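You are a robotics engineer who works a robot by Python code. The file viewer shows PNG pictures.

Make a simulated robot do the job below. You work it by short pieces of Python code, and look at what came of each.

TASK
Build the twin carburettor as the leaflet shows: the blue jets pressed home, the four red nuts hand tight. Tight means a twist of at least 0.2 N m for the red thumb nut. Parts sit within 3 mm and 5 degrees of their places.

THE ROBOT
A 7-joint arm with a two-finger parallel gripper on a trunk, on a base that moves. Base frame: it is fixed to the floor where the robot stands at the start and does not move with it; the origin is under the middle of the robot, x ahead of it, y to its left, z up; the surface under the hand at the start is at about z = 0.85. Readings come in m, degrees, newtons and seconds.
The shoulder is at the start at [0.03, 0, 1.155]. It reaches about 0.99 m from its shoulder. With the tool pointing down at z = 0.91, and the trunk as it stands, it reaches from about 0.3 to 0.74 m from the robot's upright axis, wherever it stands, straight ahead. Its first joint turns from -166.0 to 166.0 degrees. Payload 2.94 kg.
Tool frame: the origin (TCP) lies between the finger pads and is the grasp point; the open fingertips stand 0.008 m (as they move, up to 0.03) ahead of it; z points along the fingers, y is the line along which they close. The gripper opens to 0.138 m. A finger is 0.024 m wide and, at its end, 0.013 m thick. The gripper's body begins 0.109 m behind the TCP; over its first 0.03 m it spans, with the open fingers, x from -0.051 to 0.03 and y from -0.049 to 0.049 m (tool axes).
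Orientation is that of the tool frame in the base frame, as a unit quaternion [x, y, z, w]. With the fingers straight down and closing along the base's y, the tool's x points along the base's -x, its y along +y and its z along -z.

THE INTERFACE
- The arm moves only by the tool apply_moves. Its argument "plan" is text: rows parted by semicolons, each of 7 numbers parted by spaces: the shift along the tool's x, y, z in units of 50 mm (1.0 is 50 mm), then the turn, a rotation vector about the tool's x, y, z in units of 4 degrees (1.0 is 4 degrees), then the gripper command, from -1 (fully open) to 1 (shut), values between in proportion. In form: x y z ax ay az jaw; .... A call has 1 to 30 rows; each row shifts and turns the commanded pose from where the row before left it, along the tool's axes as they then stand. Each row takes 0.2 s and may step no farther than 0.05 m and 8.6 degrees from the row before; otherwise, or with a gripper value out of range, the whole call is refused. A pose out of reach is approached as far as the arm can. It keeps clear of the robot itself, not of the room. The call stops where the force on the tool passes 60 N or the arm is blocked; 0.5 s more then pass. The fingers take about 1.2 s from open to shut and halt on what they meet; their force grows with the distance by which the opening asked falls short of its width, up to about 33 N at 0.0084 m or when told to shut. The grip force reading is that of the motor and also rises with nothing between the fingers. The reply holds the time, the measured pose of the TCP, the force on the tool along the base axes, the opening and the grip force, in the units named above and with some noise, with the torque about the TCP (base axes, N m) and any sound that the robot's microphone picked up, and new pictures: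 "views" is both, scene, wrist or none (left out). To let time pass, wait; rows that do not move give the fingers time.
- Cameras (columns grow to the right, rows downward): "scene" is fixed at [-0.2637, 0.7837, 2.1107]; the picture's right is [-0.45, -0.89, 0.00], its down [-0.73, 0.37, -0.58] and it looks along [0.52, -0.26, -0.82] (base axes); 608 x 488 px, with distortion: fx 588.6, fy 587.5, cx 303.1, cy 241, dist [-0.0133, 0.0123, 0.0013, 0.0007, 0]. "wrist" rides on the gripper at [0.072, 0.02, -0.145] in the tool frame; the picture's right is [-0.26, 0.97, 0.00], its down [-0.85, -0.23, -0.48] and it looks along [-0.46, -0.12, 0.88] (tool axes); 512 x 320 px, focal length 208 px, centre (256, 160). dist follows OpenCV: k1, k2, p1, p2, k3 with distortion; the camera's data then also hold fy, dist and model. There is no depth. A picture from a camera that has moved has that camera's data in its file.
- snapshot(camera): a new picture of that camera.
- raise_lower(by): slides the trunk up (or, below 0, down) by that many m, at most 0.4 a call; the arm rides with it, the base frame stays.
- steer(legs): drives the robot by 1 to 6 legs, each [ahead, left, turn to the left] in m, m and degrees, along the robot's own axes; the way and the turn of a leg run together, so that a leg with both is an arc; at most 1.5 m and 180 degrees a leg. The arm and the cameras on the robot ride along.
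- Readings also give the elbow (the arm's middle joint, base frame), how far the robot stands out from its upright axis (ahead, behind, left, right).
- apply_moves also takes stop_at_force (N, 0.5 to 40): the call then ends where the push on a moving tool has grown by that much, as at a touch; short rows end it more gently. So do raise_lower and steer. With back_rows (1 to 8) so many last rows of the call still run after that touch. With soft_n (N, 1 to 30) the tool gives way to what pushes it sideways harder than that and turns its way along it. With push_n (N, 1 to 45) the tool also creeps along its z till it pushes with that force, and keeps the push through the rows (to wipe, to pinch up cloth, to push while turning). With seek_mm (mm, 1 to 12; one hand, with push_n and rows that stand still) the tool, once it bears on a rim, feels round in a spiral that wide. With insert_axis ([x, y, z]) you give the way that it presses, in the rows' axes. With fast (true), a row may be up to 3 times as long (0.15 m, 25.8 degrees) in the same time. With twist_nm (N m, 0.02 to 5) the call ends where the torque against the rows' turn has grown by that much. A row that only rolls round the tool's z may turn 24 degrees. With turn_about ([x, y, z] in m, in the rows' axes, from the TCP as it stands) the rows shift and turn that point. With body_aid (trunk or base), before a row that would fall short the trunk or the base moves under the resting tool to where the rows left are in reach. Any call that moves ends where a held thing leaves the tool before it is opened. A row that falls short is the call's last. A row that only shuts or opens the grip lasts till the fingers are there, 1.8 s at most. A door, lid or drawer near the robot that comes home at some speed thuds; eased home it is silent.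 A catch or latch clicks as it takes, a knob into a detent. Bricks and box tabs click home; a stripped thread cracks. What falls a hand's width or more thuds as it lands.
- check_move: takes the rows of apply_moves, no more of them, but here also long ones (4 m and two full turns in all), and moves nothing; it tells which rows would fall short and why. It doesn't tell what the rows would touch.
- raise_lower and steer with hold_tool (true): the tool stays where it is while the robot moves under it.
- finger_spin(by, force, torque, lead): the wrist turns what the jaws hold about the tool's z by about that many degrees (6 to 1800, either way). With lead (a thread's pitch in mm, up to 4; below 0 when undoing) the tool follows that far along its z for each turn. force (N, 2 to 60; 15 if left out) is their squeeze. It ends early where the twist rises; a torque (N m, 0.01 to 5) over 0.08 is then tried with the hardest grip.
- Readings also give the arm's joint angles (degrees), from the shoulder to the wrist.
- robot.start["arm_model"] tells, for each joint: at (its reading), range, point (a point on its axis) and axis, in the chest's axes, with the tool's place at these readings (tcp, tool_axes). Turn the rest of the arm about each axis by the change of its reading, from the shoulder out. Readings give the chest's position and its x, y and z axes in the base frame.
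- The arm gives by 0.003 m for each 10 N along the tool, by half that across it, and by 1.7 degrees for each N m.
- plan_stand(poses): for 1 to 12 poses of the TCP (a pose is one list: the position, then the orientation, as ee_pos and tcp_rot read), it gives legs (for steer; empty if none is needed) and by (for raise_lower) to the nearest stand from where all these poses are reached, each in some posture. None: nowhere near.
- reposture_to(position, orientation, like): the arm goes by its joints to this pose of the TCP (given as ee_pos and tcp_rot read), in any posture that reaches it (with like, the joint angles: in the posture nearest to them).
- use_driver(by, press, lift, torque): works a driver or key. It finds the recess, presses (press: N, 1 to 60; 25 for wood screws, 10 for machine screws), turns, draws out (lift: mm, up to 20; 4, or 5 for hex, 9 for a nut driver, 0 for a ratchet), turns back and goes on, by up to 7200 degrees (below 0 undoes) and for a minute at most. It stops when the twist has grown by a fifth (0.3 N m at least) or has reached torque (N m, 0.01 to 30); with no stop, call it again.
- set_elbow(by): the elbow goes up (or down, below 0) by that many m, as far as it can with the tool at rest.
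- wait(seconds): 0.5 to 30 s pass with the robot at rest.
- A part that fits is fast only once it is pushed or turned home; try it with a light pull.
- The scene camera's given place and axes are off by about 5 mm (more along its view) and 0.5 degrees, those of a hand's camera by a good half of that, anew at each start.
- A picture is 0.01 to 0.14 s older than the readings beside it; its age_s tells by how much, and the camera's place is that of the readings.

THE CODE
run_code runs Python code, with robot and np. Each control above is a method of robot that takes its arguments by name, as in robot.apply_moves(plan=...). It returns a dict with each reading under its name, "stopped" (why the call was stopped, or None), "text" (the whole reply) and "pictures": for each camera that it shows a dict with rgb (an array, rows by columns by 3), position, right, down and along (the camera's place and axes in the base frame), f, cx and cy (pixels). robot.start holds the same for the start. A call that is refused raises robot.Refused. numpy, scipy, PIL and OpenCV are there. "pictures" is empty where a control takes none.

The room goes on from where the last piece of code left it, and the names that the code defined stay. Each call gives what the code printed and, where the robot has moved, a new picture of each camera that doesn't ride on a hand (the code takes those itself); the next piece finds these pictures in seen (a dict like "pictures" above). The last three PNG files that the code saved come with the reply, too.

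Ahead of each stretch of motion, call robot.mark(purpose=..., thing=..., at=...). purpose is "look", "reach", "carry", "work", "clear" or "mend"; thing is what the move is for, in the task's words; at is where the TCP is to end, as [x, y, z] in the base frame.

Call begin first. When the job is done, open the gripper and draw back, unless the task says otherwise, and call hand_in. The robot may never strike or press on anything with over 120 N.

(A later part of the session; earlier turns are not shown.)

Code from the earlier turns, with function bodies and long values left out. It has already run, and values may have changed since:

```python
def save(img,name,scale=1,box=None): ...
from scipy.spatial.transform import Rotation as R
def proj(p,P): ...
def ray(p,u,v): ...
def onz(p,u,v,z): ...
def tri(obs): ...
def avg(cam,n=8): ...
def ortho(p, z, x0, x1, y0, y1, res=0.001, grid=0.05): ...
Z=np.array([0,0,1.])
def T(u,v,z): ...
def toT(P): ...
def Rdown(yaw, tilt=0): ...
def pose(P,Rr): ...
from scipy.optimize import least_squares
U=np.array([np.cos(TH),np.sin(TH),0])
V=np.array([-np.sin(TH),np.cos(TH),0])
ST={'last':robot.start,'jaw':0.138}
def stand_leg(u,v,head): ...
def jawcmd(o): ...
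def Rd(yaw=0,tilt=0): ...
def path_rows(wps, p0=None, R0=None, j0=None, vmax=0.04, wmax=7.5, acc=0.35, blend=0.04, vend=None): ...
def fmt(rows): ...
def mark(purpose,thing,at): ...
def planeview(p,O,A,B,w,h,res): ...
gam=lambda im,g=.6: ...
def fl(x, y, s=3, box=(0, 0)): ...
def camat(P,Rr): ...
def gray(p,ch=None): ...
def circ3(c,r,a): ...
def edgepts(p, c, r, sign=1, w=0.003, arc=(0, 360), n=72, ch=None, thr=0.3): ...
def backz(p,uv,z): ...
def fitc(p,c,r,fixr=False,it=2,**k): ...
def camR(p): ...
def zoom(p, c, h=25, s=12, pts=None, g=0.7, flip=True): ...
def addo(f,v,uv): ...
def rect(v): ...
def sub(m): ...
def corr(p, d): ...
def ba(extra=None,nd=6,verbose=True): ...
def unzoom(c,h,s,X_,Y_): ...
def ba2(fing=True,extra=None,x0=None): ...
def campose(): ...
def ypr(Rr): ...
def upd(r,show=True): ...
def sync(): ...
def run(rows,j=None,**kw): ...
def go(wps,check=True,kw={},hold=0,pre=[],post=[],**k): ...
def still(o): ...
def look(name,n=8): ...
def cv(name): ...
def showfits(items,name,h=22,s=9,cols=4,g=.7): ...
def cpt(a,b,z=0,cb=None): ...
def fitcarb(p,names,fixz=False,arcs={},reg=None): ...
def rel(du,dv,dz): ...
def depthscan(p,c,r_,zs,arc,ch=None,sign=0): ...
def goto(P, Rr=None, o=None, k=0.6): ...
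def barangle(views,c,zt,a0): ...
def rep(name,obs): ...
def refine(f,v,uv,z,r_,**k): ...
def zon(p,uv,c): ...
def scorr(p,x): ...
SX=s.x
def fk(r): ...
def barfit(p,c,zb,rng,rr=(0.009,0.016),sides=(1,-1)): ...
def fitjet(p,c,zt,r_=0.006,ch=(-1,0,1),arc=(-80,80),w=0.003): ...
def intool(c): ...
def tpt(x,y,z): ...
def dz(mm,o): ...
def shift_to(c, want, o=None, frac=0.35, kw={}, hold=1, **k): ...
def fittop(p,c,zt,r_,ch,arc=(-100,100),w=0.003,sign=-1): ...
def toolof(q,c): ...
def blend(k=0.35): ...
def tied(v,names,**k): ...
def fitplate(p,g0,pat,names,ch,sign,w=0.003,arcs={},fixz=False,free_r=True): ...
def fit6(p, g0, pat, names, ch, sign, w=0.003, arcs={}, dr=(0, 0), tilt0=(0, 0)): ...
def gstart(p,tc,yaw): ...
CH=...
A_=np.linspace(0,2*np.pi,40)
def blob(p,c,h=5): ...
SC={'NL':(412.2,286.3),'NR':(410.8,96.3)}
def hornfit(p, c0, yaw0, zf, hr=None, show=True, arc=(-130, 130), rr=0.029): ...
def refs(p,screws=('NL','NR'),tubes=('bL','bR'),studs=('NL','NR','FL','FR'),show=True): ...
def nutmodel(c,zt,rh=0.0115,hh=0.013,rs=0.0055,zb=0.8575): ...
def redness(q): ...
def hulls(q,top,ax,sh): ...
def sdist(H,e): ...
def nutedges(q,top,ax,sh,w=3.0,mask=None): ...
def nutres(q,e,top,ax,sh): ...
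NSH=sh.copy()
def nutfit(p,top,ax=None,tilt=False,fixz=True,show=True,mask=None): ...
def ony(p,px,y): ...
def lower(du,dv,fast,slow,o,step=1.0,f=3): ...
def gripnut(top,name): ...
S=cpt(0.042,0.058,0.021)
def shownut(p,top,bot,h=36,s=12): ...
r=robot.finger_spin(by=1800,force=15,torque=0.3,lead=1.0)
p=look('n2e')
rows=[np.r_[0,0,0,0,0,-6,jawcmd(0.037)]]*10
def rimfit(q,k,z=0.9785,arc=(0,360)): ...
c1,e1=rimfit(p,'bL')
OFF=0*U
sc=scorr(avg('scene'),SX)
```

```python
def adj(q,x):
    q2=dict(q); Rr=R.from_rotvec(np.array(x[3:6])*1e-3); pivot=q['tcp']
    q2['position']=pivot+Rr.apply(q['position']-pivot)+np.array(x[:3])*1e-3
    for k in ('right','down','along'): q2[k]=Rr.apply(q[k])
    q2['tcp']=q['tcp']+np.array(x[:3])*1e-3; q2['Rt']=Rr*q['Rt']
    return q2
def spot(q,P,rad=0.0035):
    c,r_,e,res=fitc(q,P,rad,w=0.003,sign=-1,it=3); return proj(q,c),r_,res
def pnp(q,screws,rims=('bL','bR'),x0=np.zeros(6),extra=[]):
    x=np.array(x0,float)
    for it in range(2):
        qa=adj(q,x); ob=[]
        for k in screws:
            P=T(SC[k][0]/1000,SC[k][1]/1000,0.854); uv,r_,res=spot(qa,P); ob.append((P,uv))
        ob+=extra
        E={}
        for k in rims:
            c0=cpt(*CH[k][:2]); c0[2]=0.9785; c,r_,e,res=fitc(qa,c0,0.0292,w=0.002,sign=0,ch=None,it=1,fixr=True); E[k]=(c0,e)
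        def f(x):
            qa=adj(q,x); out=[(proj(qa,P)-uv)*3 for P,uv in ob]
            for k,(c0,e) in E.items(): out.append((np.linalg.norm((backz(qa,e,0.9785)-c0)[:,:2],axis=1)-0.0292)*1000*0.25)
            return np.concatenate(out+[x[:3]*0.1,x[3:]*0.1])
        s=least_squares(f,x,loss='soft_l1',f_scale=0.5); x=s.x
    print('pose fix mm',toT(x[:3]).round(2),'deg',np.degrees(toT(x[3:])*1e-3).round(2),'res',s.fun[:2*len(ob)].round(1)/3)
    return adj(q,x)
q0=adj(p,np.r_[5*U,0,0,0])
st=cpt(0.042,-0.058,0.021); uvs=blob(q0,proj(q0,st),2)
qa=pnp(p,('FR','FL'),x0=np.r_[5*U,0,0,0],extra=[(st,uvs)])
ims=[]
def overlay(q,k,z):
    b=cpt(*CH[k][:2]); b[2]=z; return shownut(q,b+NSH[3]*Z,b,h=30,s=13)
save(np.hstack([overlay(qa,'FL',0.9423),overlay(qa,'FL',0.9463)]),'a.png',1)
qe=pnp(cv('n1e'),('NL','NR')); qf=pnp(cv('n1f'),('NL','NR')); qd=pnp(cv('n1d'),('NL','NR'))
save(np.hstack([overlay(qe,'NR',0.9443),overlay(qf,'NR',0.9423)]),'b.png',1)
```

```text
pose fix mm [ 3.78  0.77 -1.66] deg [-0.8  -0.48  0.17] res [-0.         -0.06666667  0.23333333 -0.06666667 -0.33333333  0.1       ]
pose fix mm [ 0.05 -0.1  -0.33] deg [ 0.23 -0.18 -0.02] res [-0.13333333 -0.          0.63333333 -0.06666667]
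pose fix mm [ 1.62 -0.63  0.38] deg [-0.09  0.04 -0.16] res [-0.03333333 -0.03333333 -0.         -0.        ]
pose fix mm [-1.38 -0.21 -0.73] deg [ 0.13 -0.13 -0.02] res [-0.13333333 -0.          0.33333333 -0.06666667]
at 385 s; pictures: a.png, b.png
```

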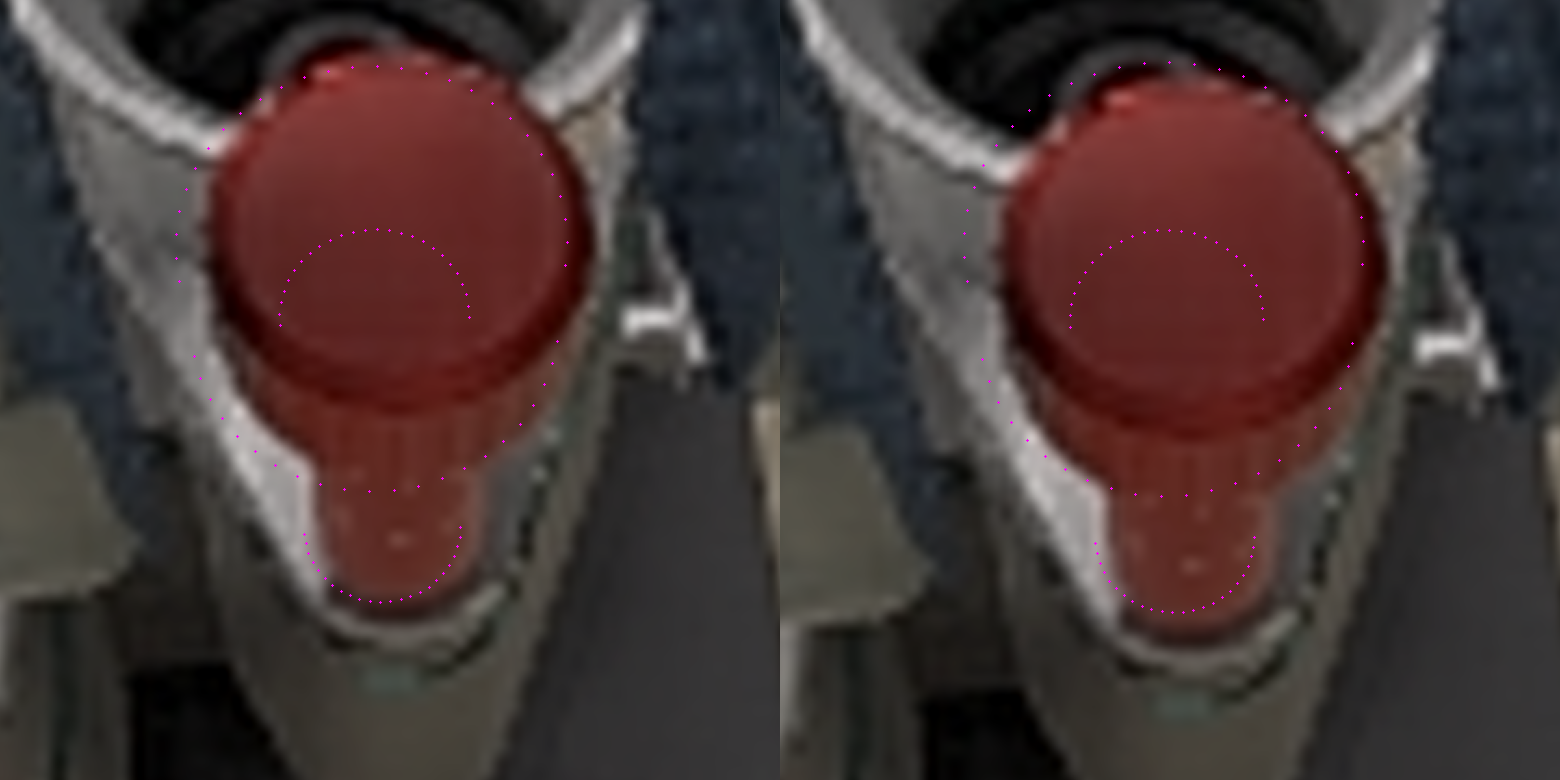

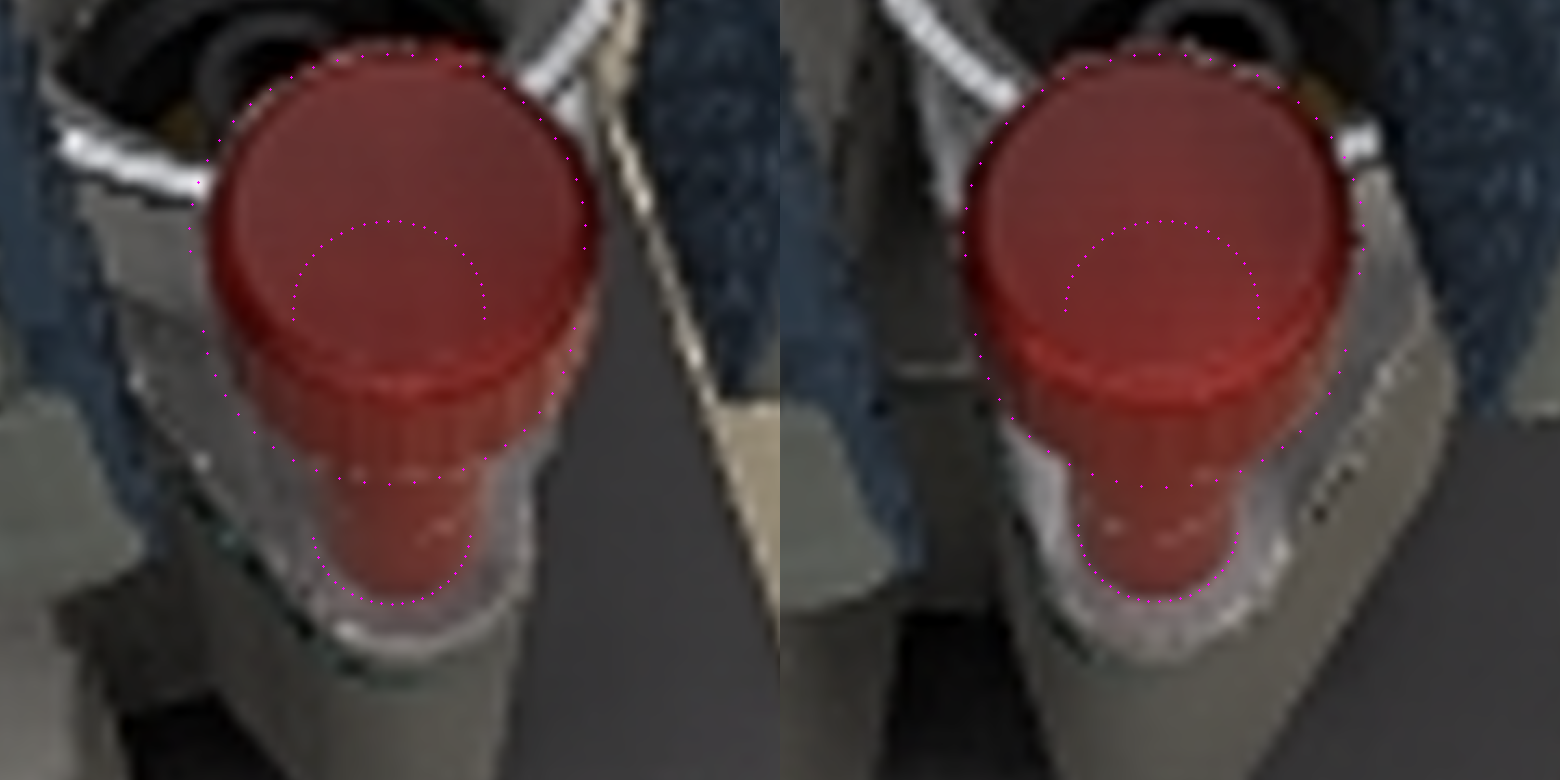

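```python
rows=[np.r_[0,0,0,0,0,-a/4,jawcmd(0.037)] for a in [12]+[24]*9+[12]]
r=run(rows); sync()
p=look('n2f'); save(p['rgb'][::-1,::-1],'w.png',3)
top,ax=nutfit(p,S+[0,0,0.047]); print(r['text'])
```

```text
t 388.3 uvz [ 516.5  249.2 1019.2] ypr [68.82 -0.26  0.59] F [-0.1, 0.5, -0.2] Tq [0.0, 0.01, 0.02] open 0.0379 ff 0.1 stop None
   rows 11 meas-cmd mm [ 0.3 -0.6  2.1] deg [-0.33  0.22 -0.04] J [-49.1, 22.8, -16.7, 105.6, 8.9, 52.8, -40.6]
nut top [517.58 251.42 999.3 ] bottom [517.58 251.42 943.18] tilt [0. 0.] n 115 res 0.15 | in tool [-2.33 -0.41 19.94] [-2.07 -0.98 76.06]
time_s: 388.3
ee_pos: [0.3668, 0.4413, 1.0167]
tcp_rot: [0.728, -0.686, -0.006, 0.001]
force: [-0.1, 0.5, -0.2]
torque: [0.0, 0.01, 0.02]
opening: 0.0379
finger_force: 0.1
joint angles: [-49.1, 22.8, -16.7, 105.6, 8.9, 52.8, -40.6]
elbow: [0.1954, 0.1975, 1.4742]
joints allow a turn about the tool's z of: [250.0, -190.0]
trunk travel left (down, up): [-0.376, 0.078]
robot x, y, heading: [0.113, 0.0256, 24.6]
stands out: [0.463, 0.283, 0.325, 0.283]
chest position: [0.1098, 0.024, 1.1553]
chest axes: [[0.91, 0.4146, 0.0], [-0.4146, 0.91, 0.0], [0.0, 0.0, 1.0]]
at 388 s; pictures: scene, w.png, a.png
```

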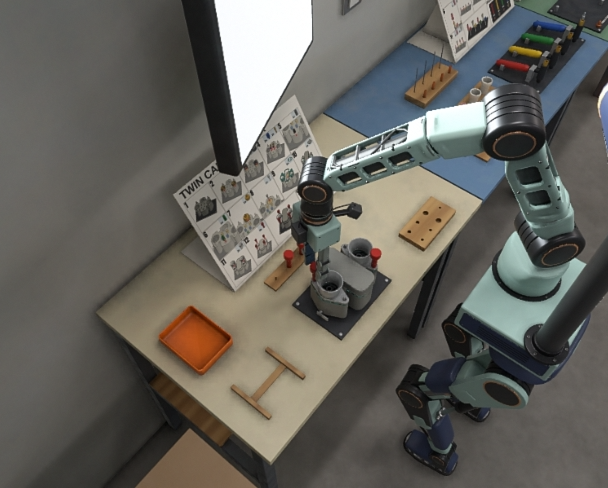

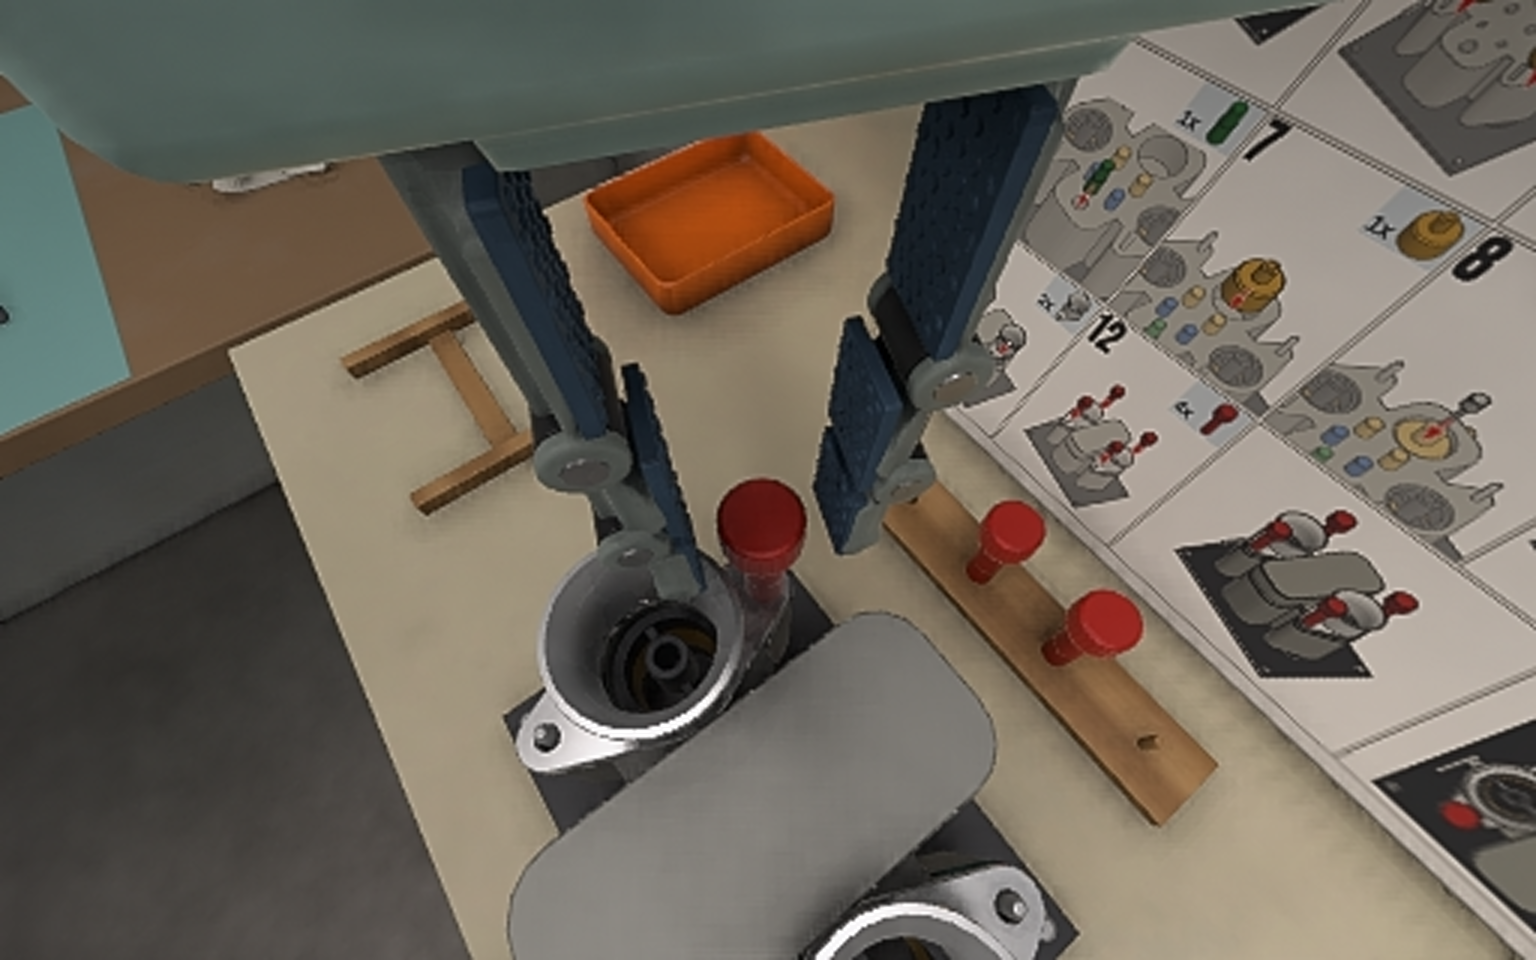

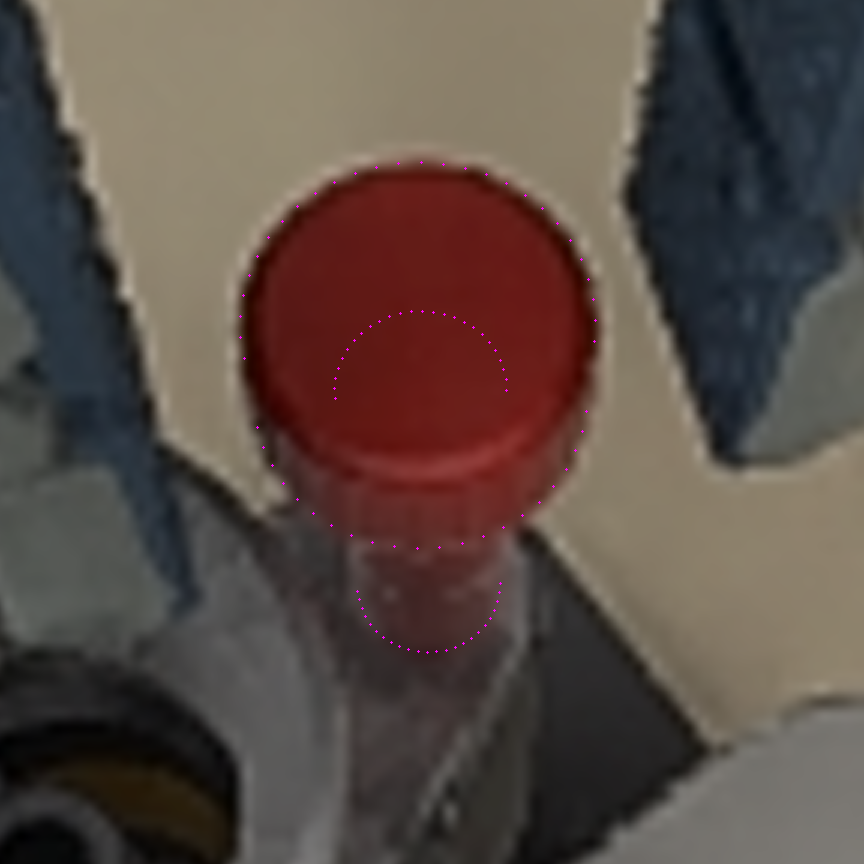

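```python
r=robot.finger_spin(by=900,force=15,torque=0.3,lead=1.0); upd(r); sync(); ST['jaw']=r['opening']; print(r['joint angles'])
p=look('n2g'); save(p['rgb'][::-1,::-1],'w.png',3)
top,ax=nutfit(p,S+[0,0,0.046])
```

```text
t 412.6 uvz [ 516.1  248.3 1017.4] ypr [-9.192e+01  7.600e-01 -7.000e-02] F [-0.32, 0.07, 0.21] Tq [0.03, 0.02, 0.01] open 0.0379 ff 0.0 stop the twist at the wrist rose to the torque asked for
   > fingers rolled: 361.0
   > strokes: 4
   > stopped: the twist at the wrist rose to the torque asked for
[-65.2, 26.0, -37.0, 106.1, 19.7, 54.0, 111.2]
nut top [515.29 246.3  998.3 ] bottom [515.29 246.3  942.17] tilt [0. 0.] n 75 res 0.67 | in tool [-2.25 -0.76 19.04] [-3.   -0.68 75.17]
at 413 s; pictures: scene, w.png, a.png
```

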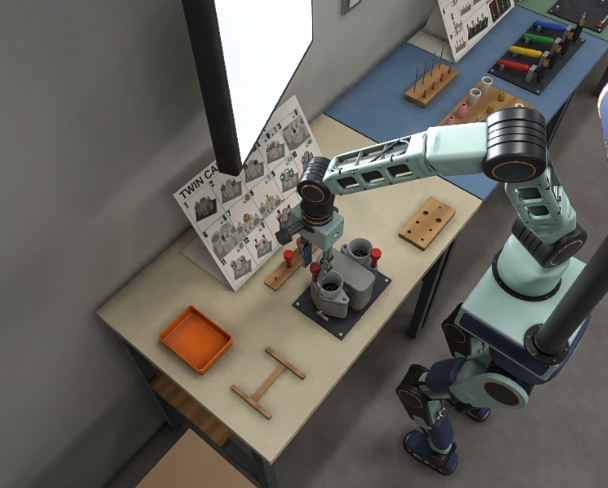

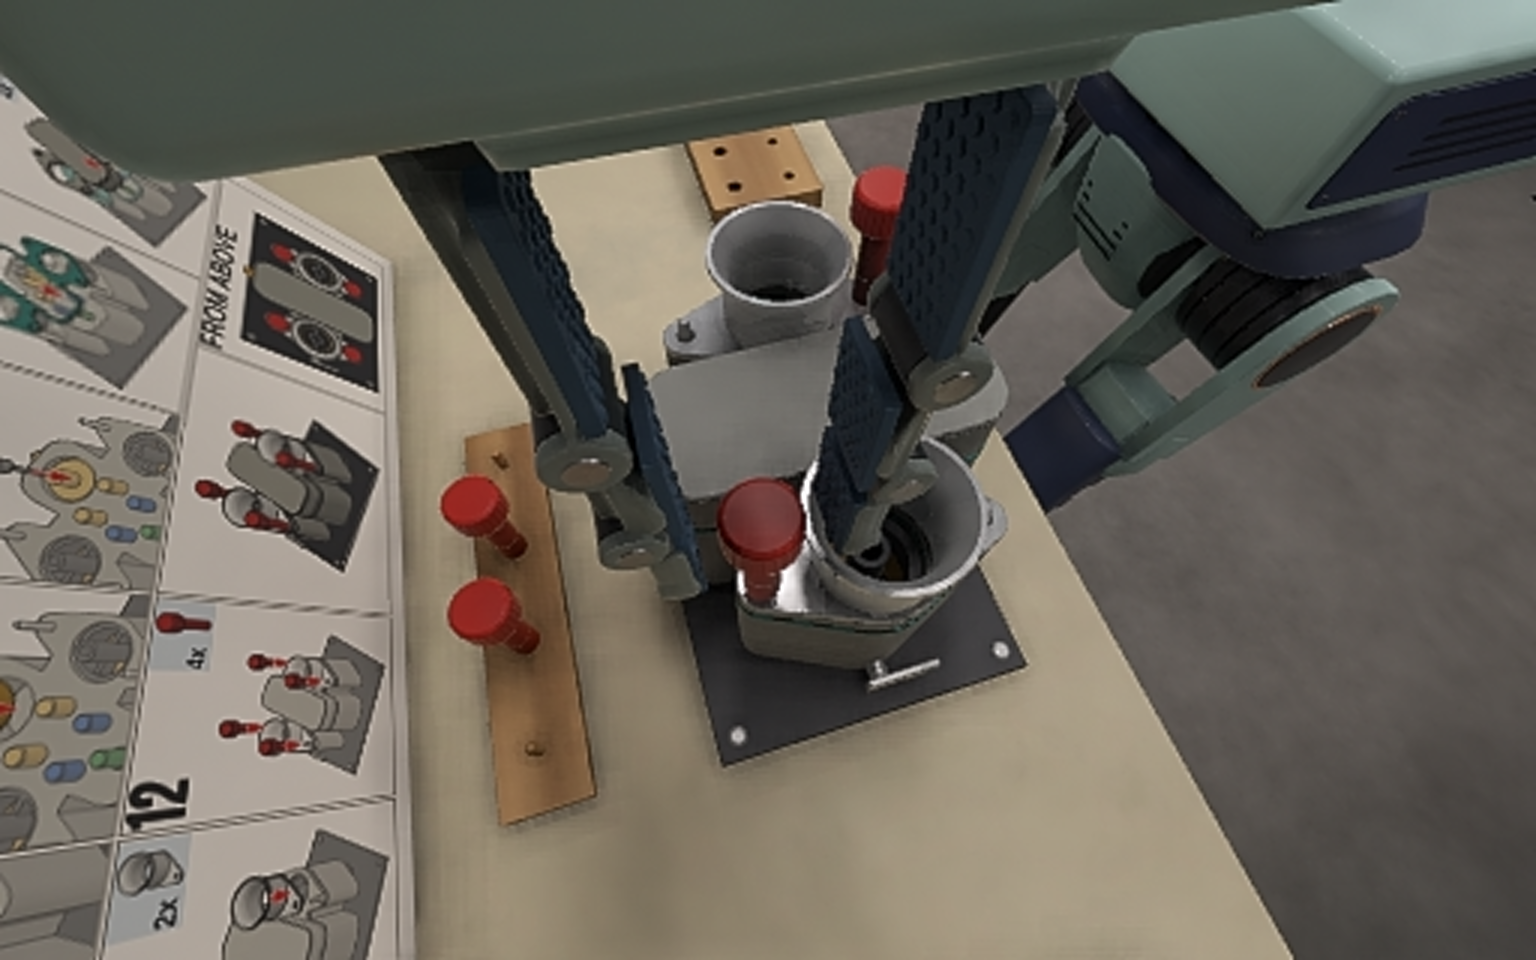

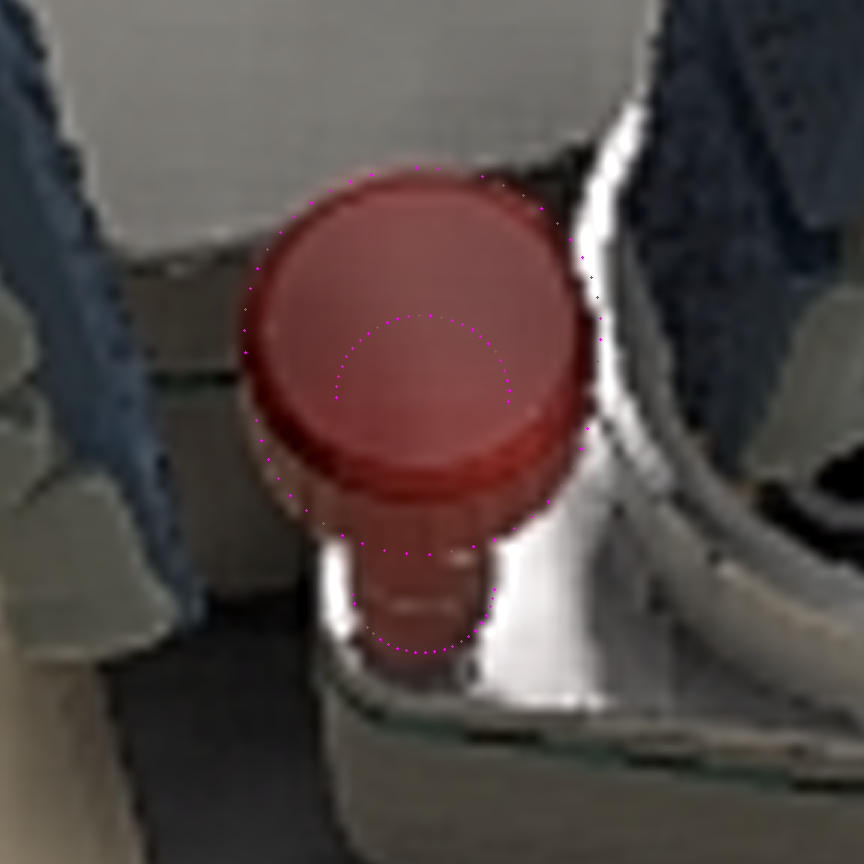

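```python
mark('clear','red nut',ST['p']+[0,0,0.025])
c=T(0.626,0.2154,0.911); H=np.r_[c[:2],0.949]-0.0024*U
mark('reach','red nut',np.r_[H[:2],0.9285])
r=go([(rel(0,0,30),Rd(-76),0.036),(T(0.605,0.222,1.025),Rd(-28),None),(H+[0,0,0.022],Rd(0),None),(H,)],blend=0.012,hold=2,wmax=8.3)
p=look('n3'); save(p['rgb'][::-1,::-1],'w.png',2)
top,ax=nutfit(p,c)
```

```text
t 415.9 uvz [625.  215.9 947.8] ypr [0.06 0.11 0.09] F [-0.08, 0.11, -0.04] Tq [0.0, -0.01, 0.01] open 0.0364 ff 0.0 stop None
   rows 16 meas-cmd mm [ 1.4  0.5 -1.2] deg [0.09 0.11 0.06] J [-36.5, 38.8, -14.2, 91.8, 11.6, 50.8, 17.9]
nut top [627.15 215.01 911.  ] bottom [627.15 215.01 854.87] tilt [0. 0.] n 136 res 0.18 | in tool [-2.17 -0.99 36.83] [-2.28 -1.08 92.95]
at 416 s; pictures: scene, w.png, a.png
```

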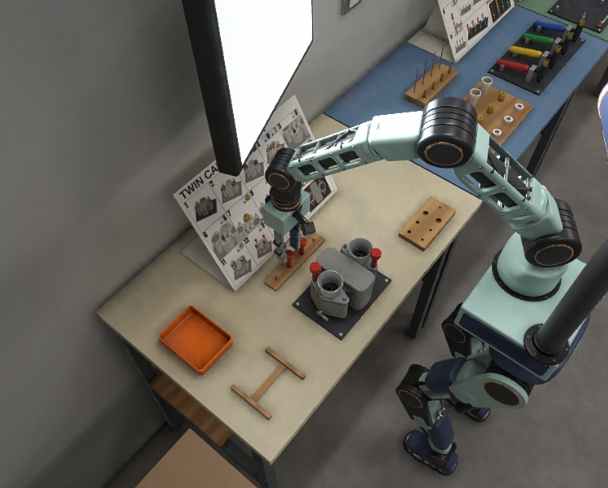

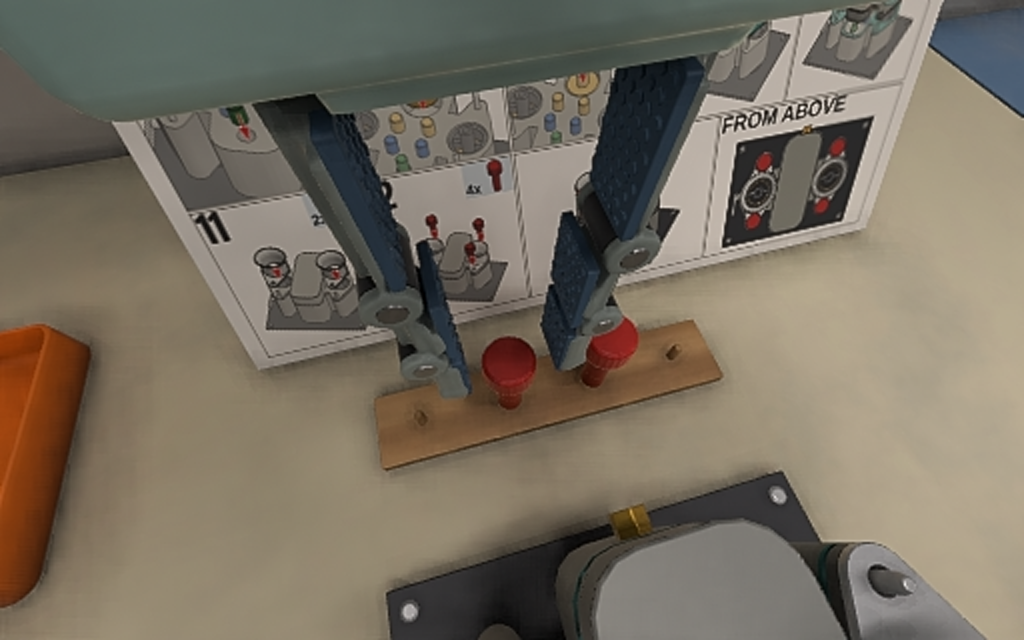

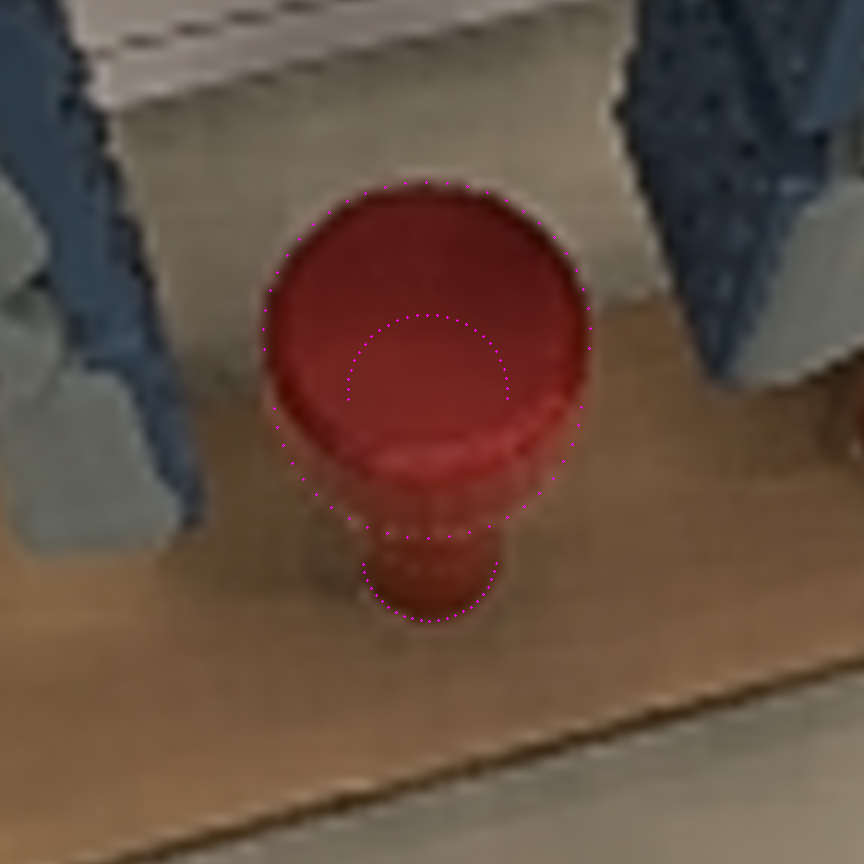

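```python
def gripnut(top,name):
    d=ST['R'].apply((intool(top)-np.array([-2.2,-0.4,17.5]))/1000)
    r=go([(ST['pc']+np.r_[d[:2],d[2]*0.3],R.from_rotvec(0.6*(Rd(0)*ST['R'].inv()).as_rotvec())*ST['Rc'],0.034),(ST['pc']+d,None,0.032)],blend=0.003,hold=0,post=[still(0.016)])
    p=look(name); save(p['rgb'][::-1,::-1],'w.png',2)
    top,ax=nutfit(p,top,tilt=True)
    return p,(toolof(p,top),toolof(p,top-NSH[3]*ax))
p,NIN=gripnut(top,'n3b')
```

```text
t 417.4 uvz [622.5 216.5 927.6] ypr [-0.05 -0.03 -0.03] F [-0.8, 0.1, 0.1] Tq [0.05, 0.02, 0.03] open 0.0252 ff 27.8 stop None
   rows 3 meas-cmd mm [-1.   1.7 -2.1] deg [ 0.03  0.03 -0.02] J [-37.4, 40.7, -15.5, 92.6, 13.2, 48.5, 16.6]
nut top [624.98 216.22 911.  ] bottom [625.19 217.04 854.88] tilt [-0.21 -0.85] n 155 res 0.16 | in tool [-2.42 -0.32 16.56] [-2.6   0.53 72.68]
at 417 s; pictures: scene, w.png, a.png
```

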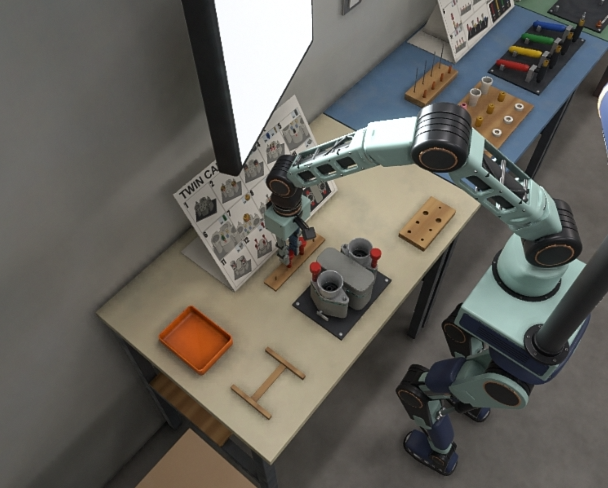

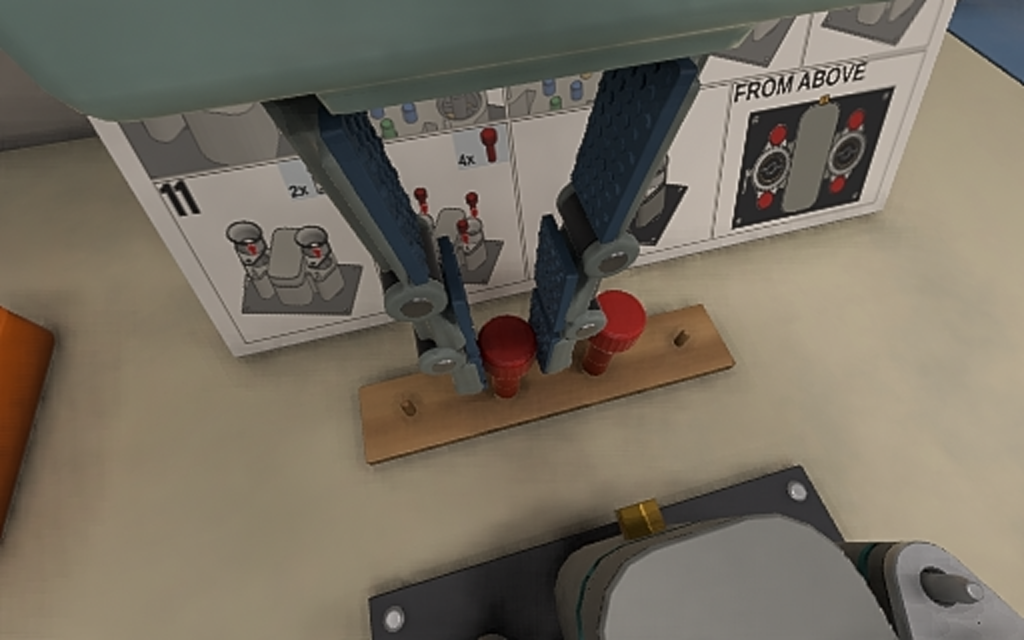

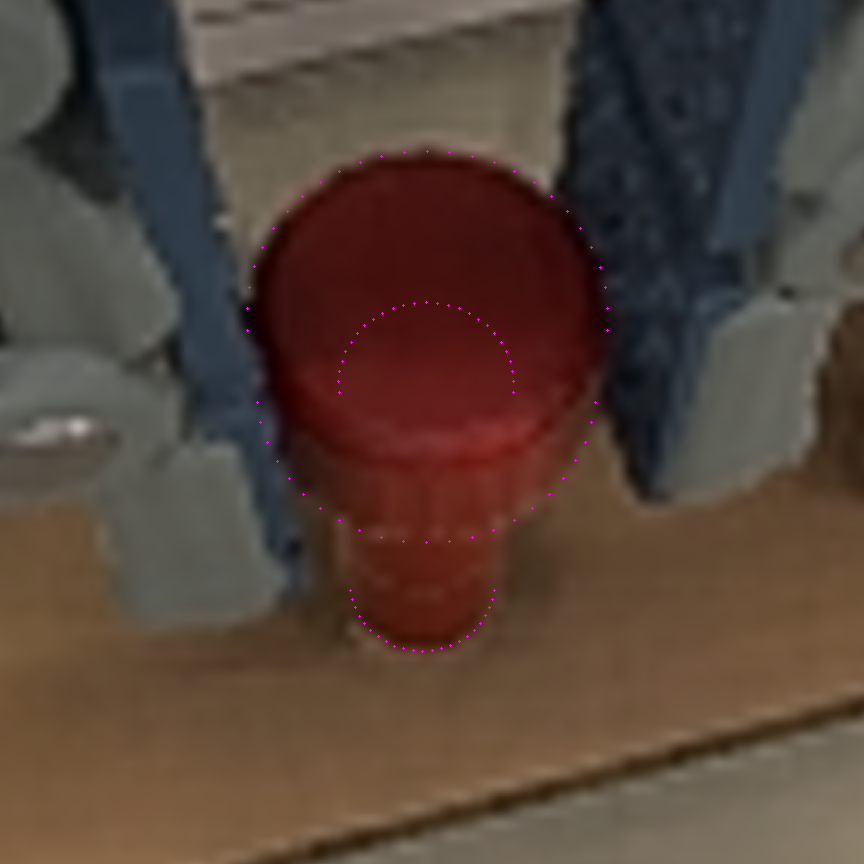

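```python
S=cpt(-0.042,0.058,0.021); H=S+[0,0,0.014+NIN[1][2]/1000]+(-2.5*U+0.4*V)/1000
mark('carry','red nut',H-[0,0,0.020])
r=go([(rel(0,0,50),None,None),(T(0.580,0.207,1.058),Rd(14),None),(T(0.455,0.205,1.060),Rd(42),None),(np.r_[H[:2],1.058],Rd(55),None),(H,)],blend=0.016,hold=3,acc=0.3)
p=look('n3c'); save(p['rgb'][::-1,::-1],'w.png',3)
save(shownut(p,tpt(*NIN[0]),tpt(*NIN[1])),'a.png',1)
```

```text
t 420.5 uvz [ 433.1  250.4 1038. ] ypr [54.95  0.39 -0.13] F [0.21, -0.1, -0.65] Tq [-0.04, 0.0, -0.01] open 0.0252 ff 26.7 stop None
   rows 15 meas-cmd mm [ 0.9  0.7 -1. ] deg [-0.39  0.12 -0.05] J [-46.2, 11.7, -3.1, 116.9, 0.6, 51.8, -12.2]
at 421 s; pictures: scene, w.png, a.png
```

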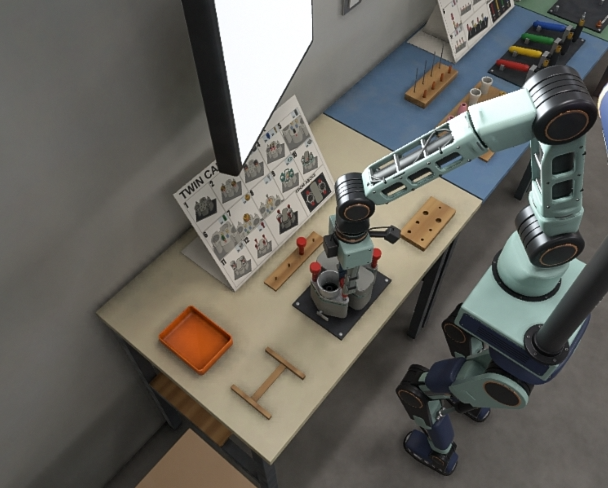

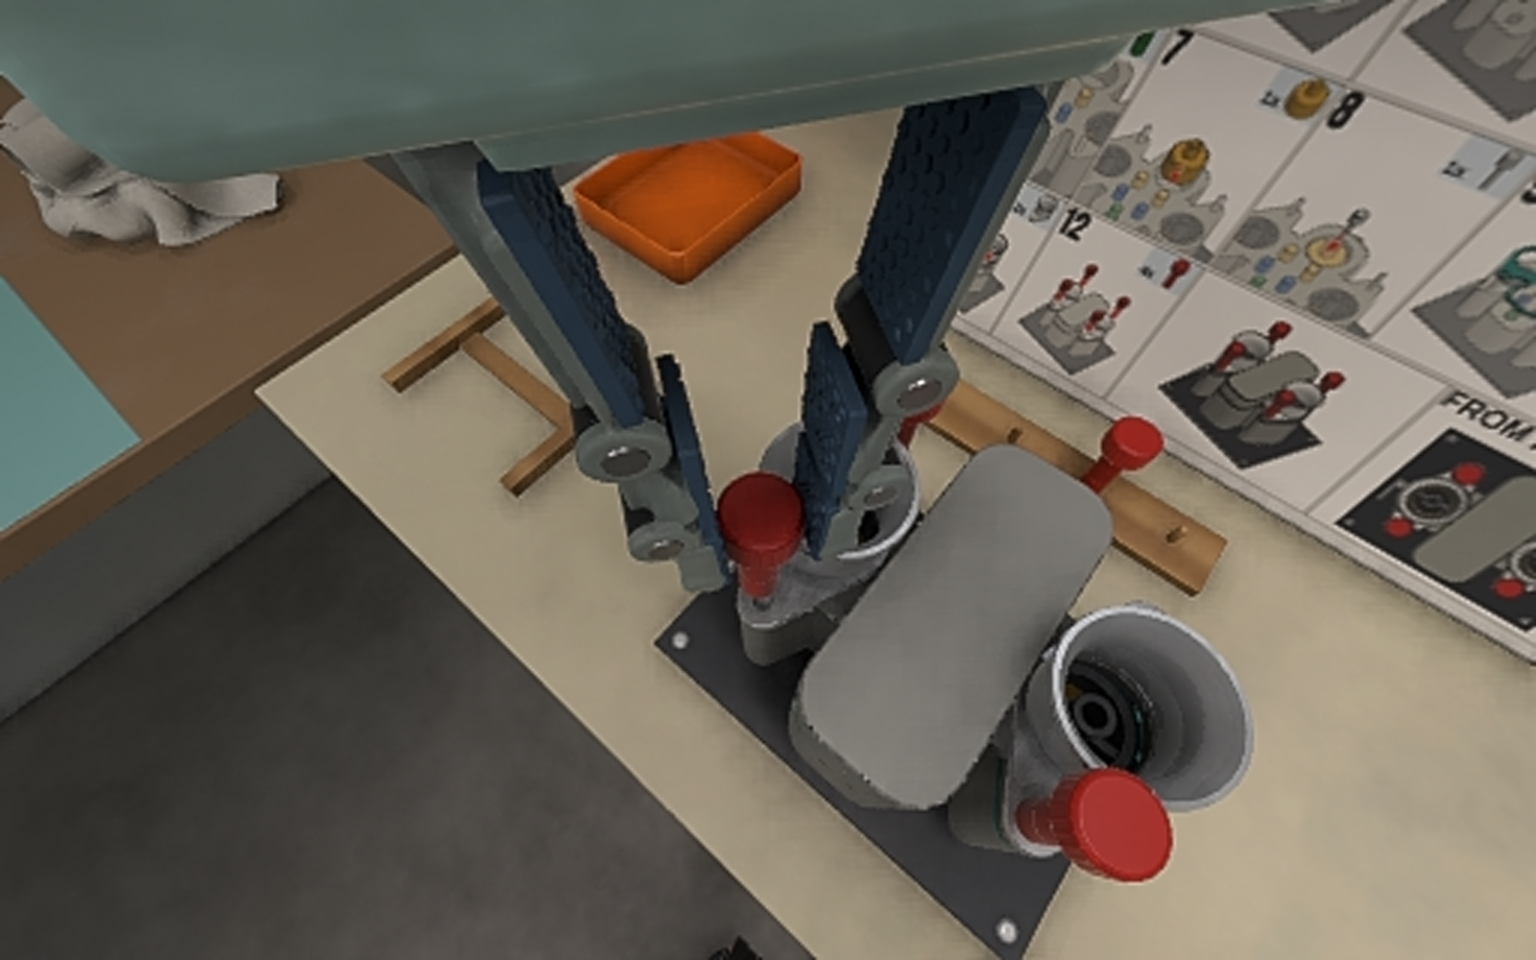

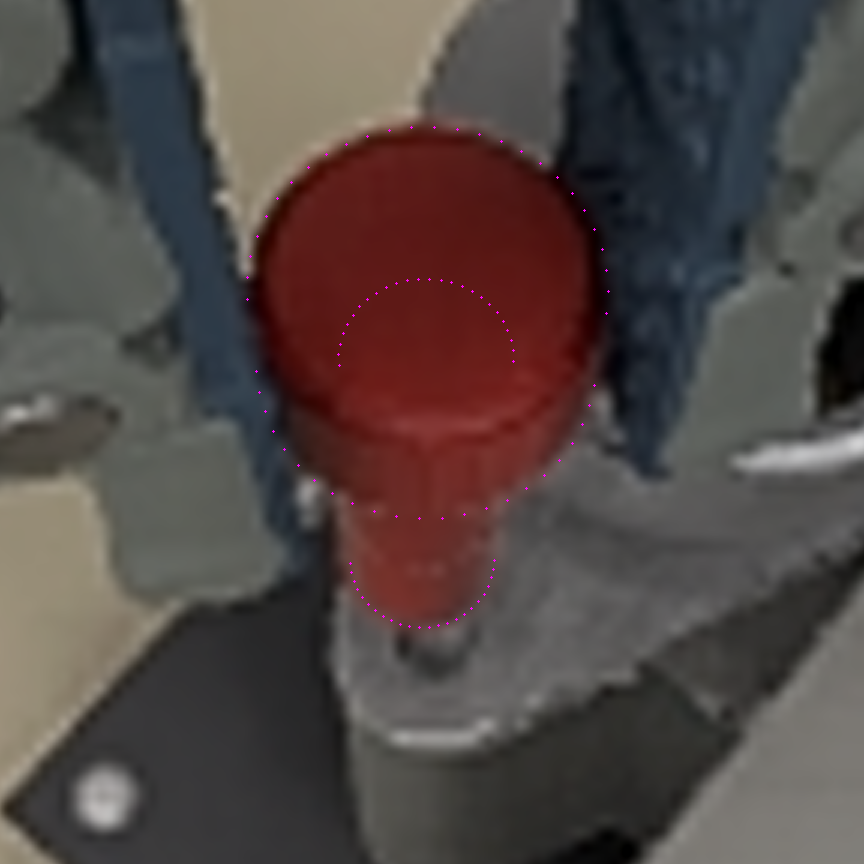

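```python
def x0for(q):
    a=np.radians(ypr(q['Rt'])[0]); e=np.array([2.5,-0.4]); off=np.array([[np.cos(a),-np.sin(a)],[np.sin(a),np.cos(a)]])@e-e
    return np.r_[-(off[0]*U+off[1]*V),0,0,0]
x0=x0for(p); print(toT(x0[:3]))
q0=adj(p,x0); o=refs(q0,screws=('NL','NR'),tubes=('bR',),studs=())
qa=pnp(p,('NL','NR'),rims=('bR',),x0=x0)
for q in (q0,qa):
    bot=q['tcp']+q['Rt'].apply(NIN[1]/1000); print('bottom',(toT(bot)*1000).round(2),'need',(toT(S-bot)*1000).round(2))
ims=[]
for q in (q0,qa):
    ims.append(zoom(q,proj(q,S),h=14,s=25,pts=np.vstack([proj(q,circ3(S,0.0018,A_[::3])),proj(q,circ3(S-[0,0,0.010],0.003,A_[::2]))]),g=1))
save(np.hstack(ims),'b.png',1)
```

```text
[ 0.73679166 -2.21689195 -0.        ]
screw NL [ 0.78 -0.59] 0.0036 0.12
screw NR [ 0.68 -0.98] 0.0034 0.15
tube bR [ 1.65 -0.38] 0.0045 0.06
pose fix mm [ 1.05 -1.66  0.21] deg [0.07 0.3  0.06] res [-0.06666667 -0.16666667  0.26666667  0.        ]
bottom [434.69 250.11 965.26] need [ -0.02  -0.84 -12.96]
bottom [434.62 250.76 965.46] need [  0.05  -1.49 -13.16]
at 421 s; pictures: b.png
```

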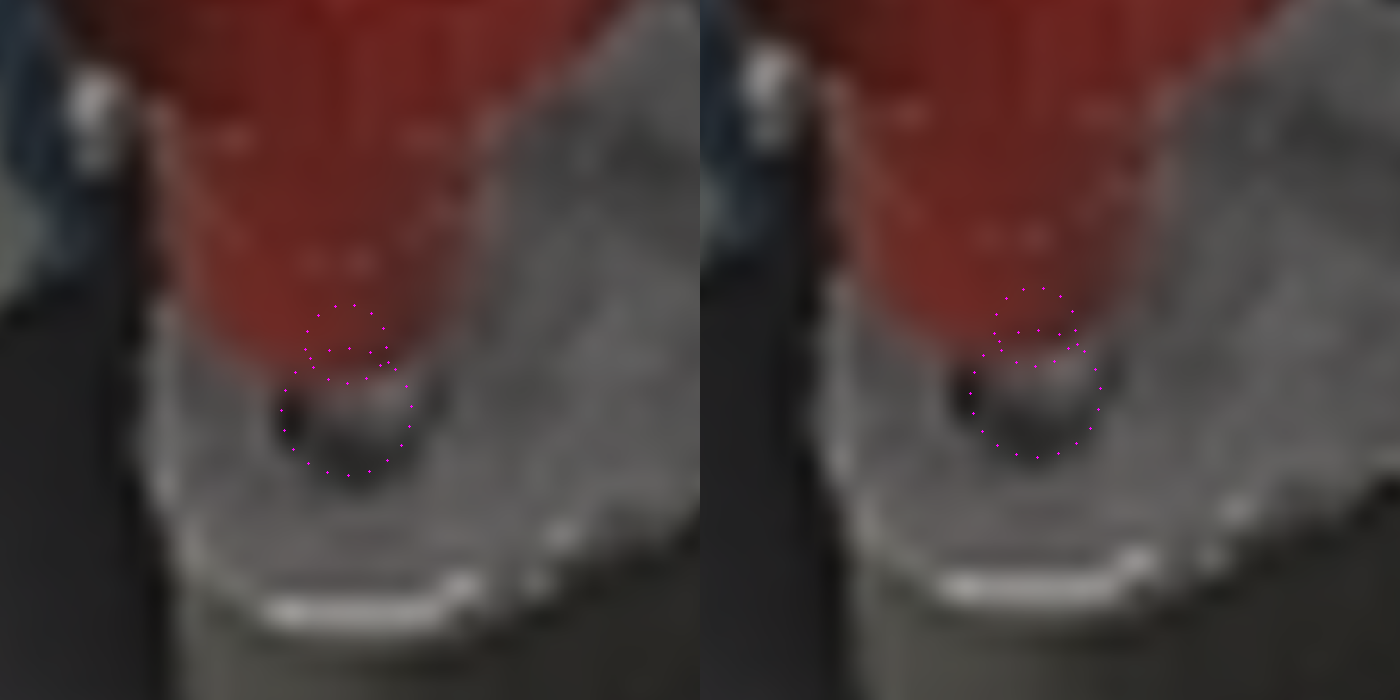

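```python
r=lower(0.5,-1.4,14,9,0.016)
p=look('n3d'); save(p['rgb'][::-1,::-1],'w.png',2)
save(shownut(p,tpt(*NIN[0]),tpt(*NIN[1])),'a.png',1)
print('bottom',toT(tpt(*NIN[1]))*1000)
```

```text
t 422.9 uvz [ 432.6  249.4 1019.1] ypr [54.99  0.38 -0.16] F [-1.8, 1.5, -0.1] Tq [-0.03, 0.01, 0.0] open 0.0248 ff 26.5 stop stopped in row 10: the force on the tool changed by as much as was asked; the commanded pose now lies on the row's line, as far along as the tool got
   > stopped in row 10: the force on the tool changed by as much as was asked; the commanded pose now lies on the row's line, as far along as the tool got
   rows 15 meas-cmd mm [-0.1  1.2  3.1] deg [-0.41  0.09 -0.01] J [-45.9, 13.2, -3.0, 118.3, 0.7, 48.9, -12.5]
bottom [433.50414978 251.35332675 946.38187668]
at 423 s; pictures: scene, w.png, a.png
```

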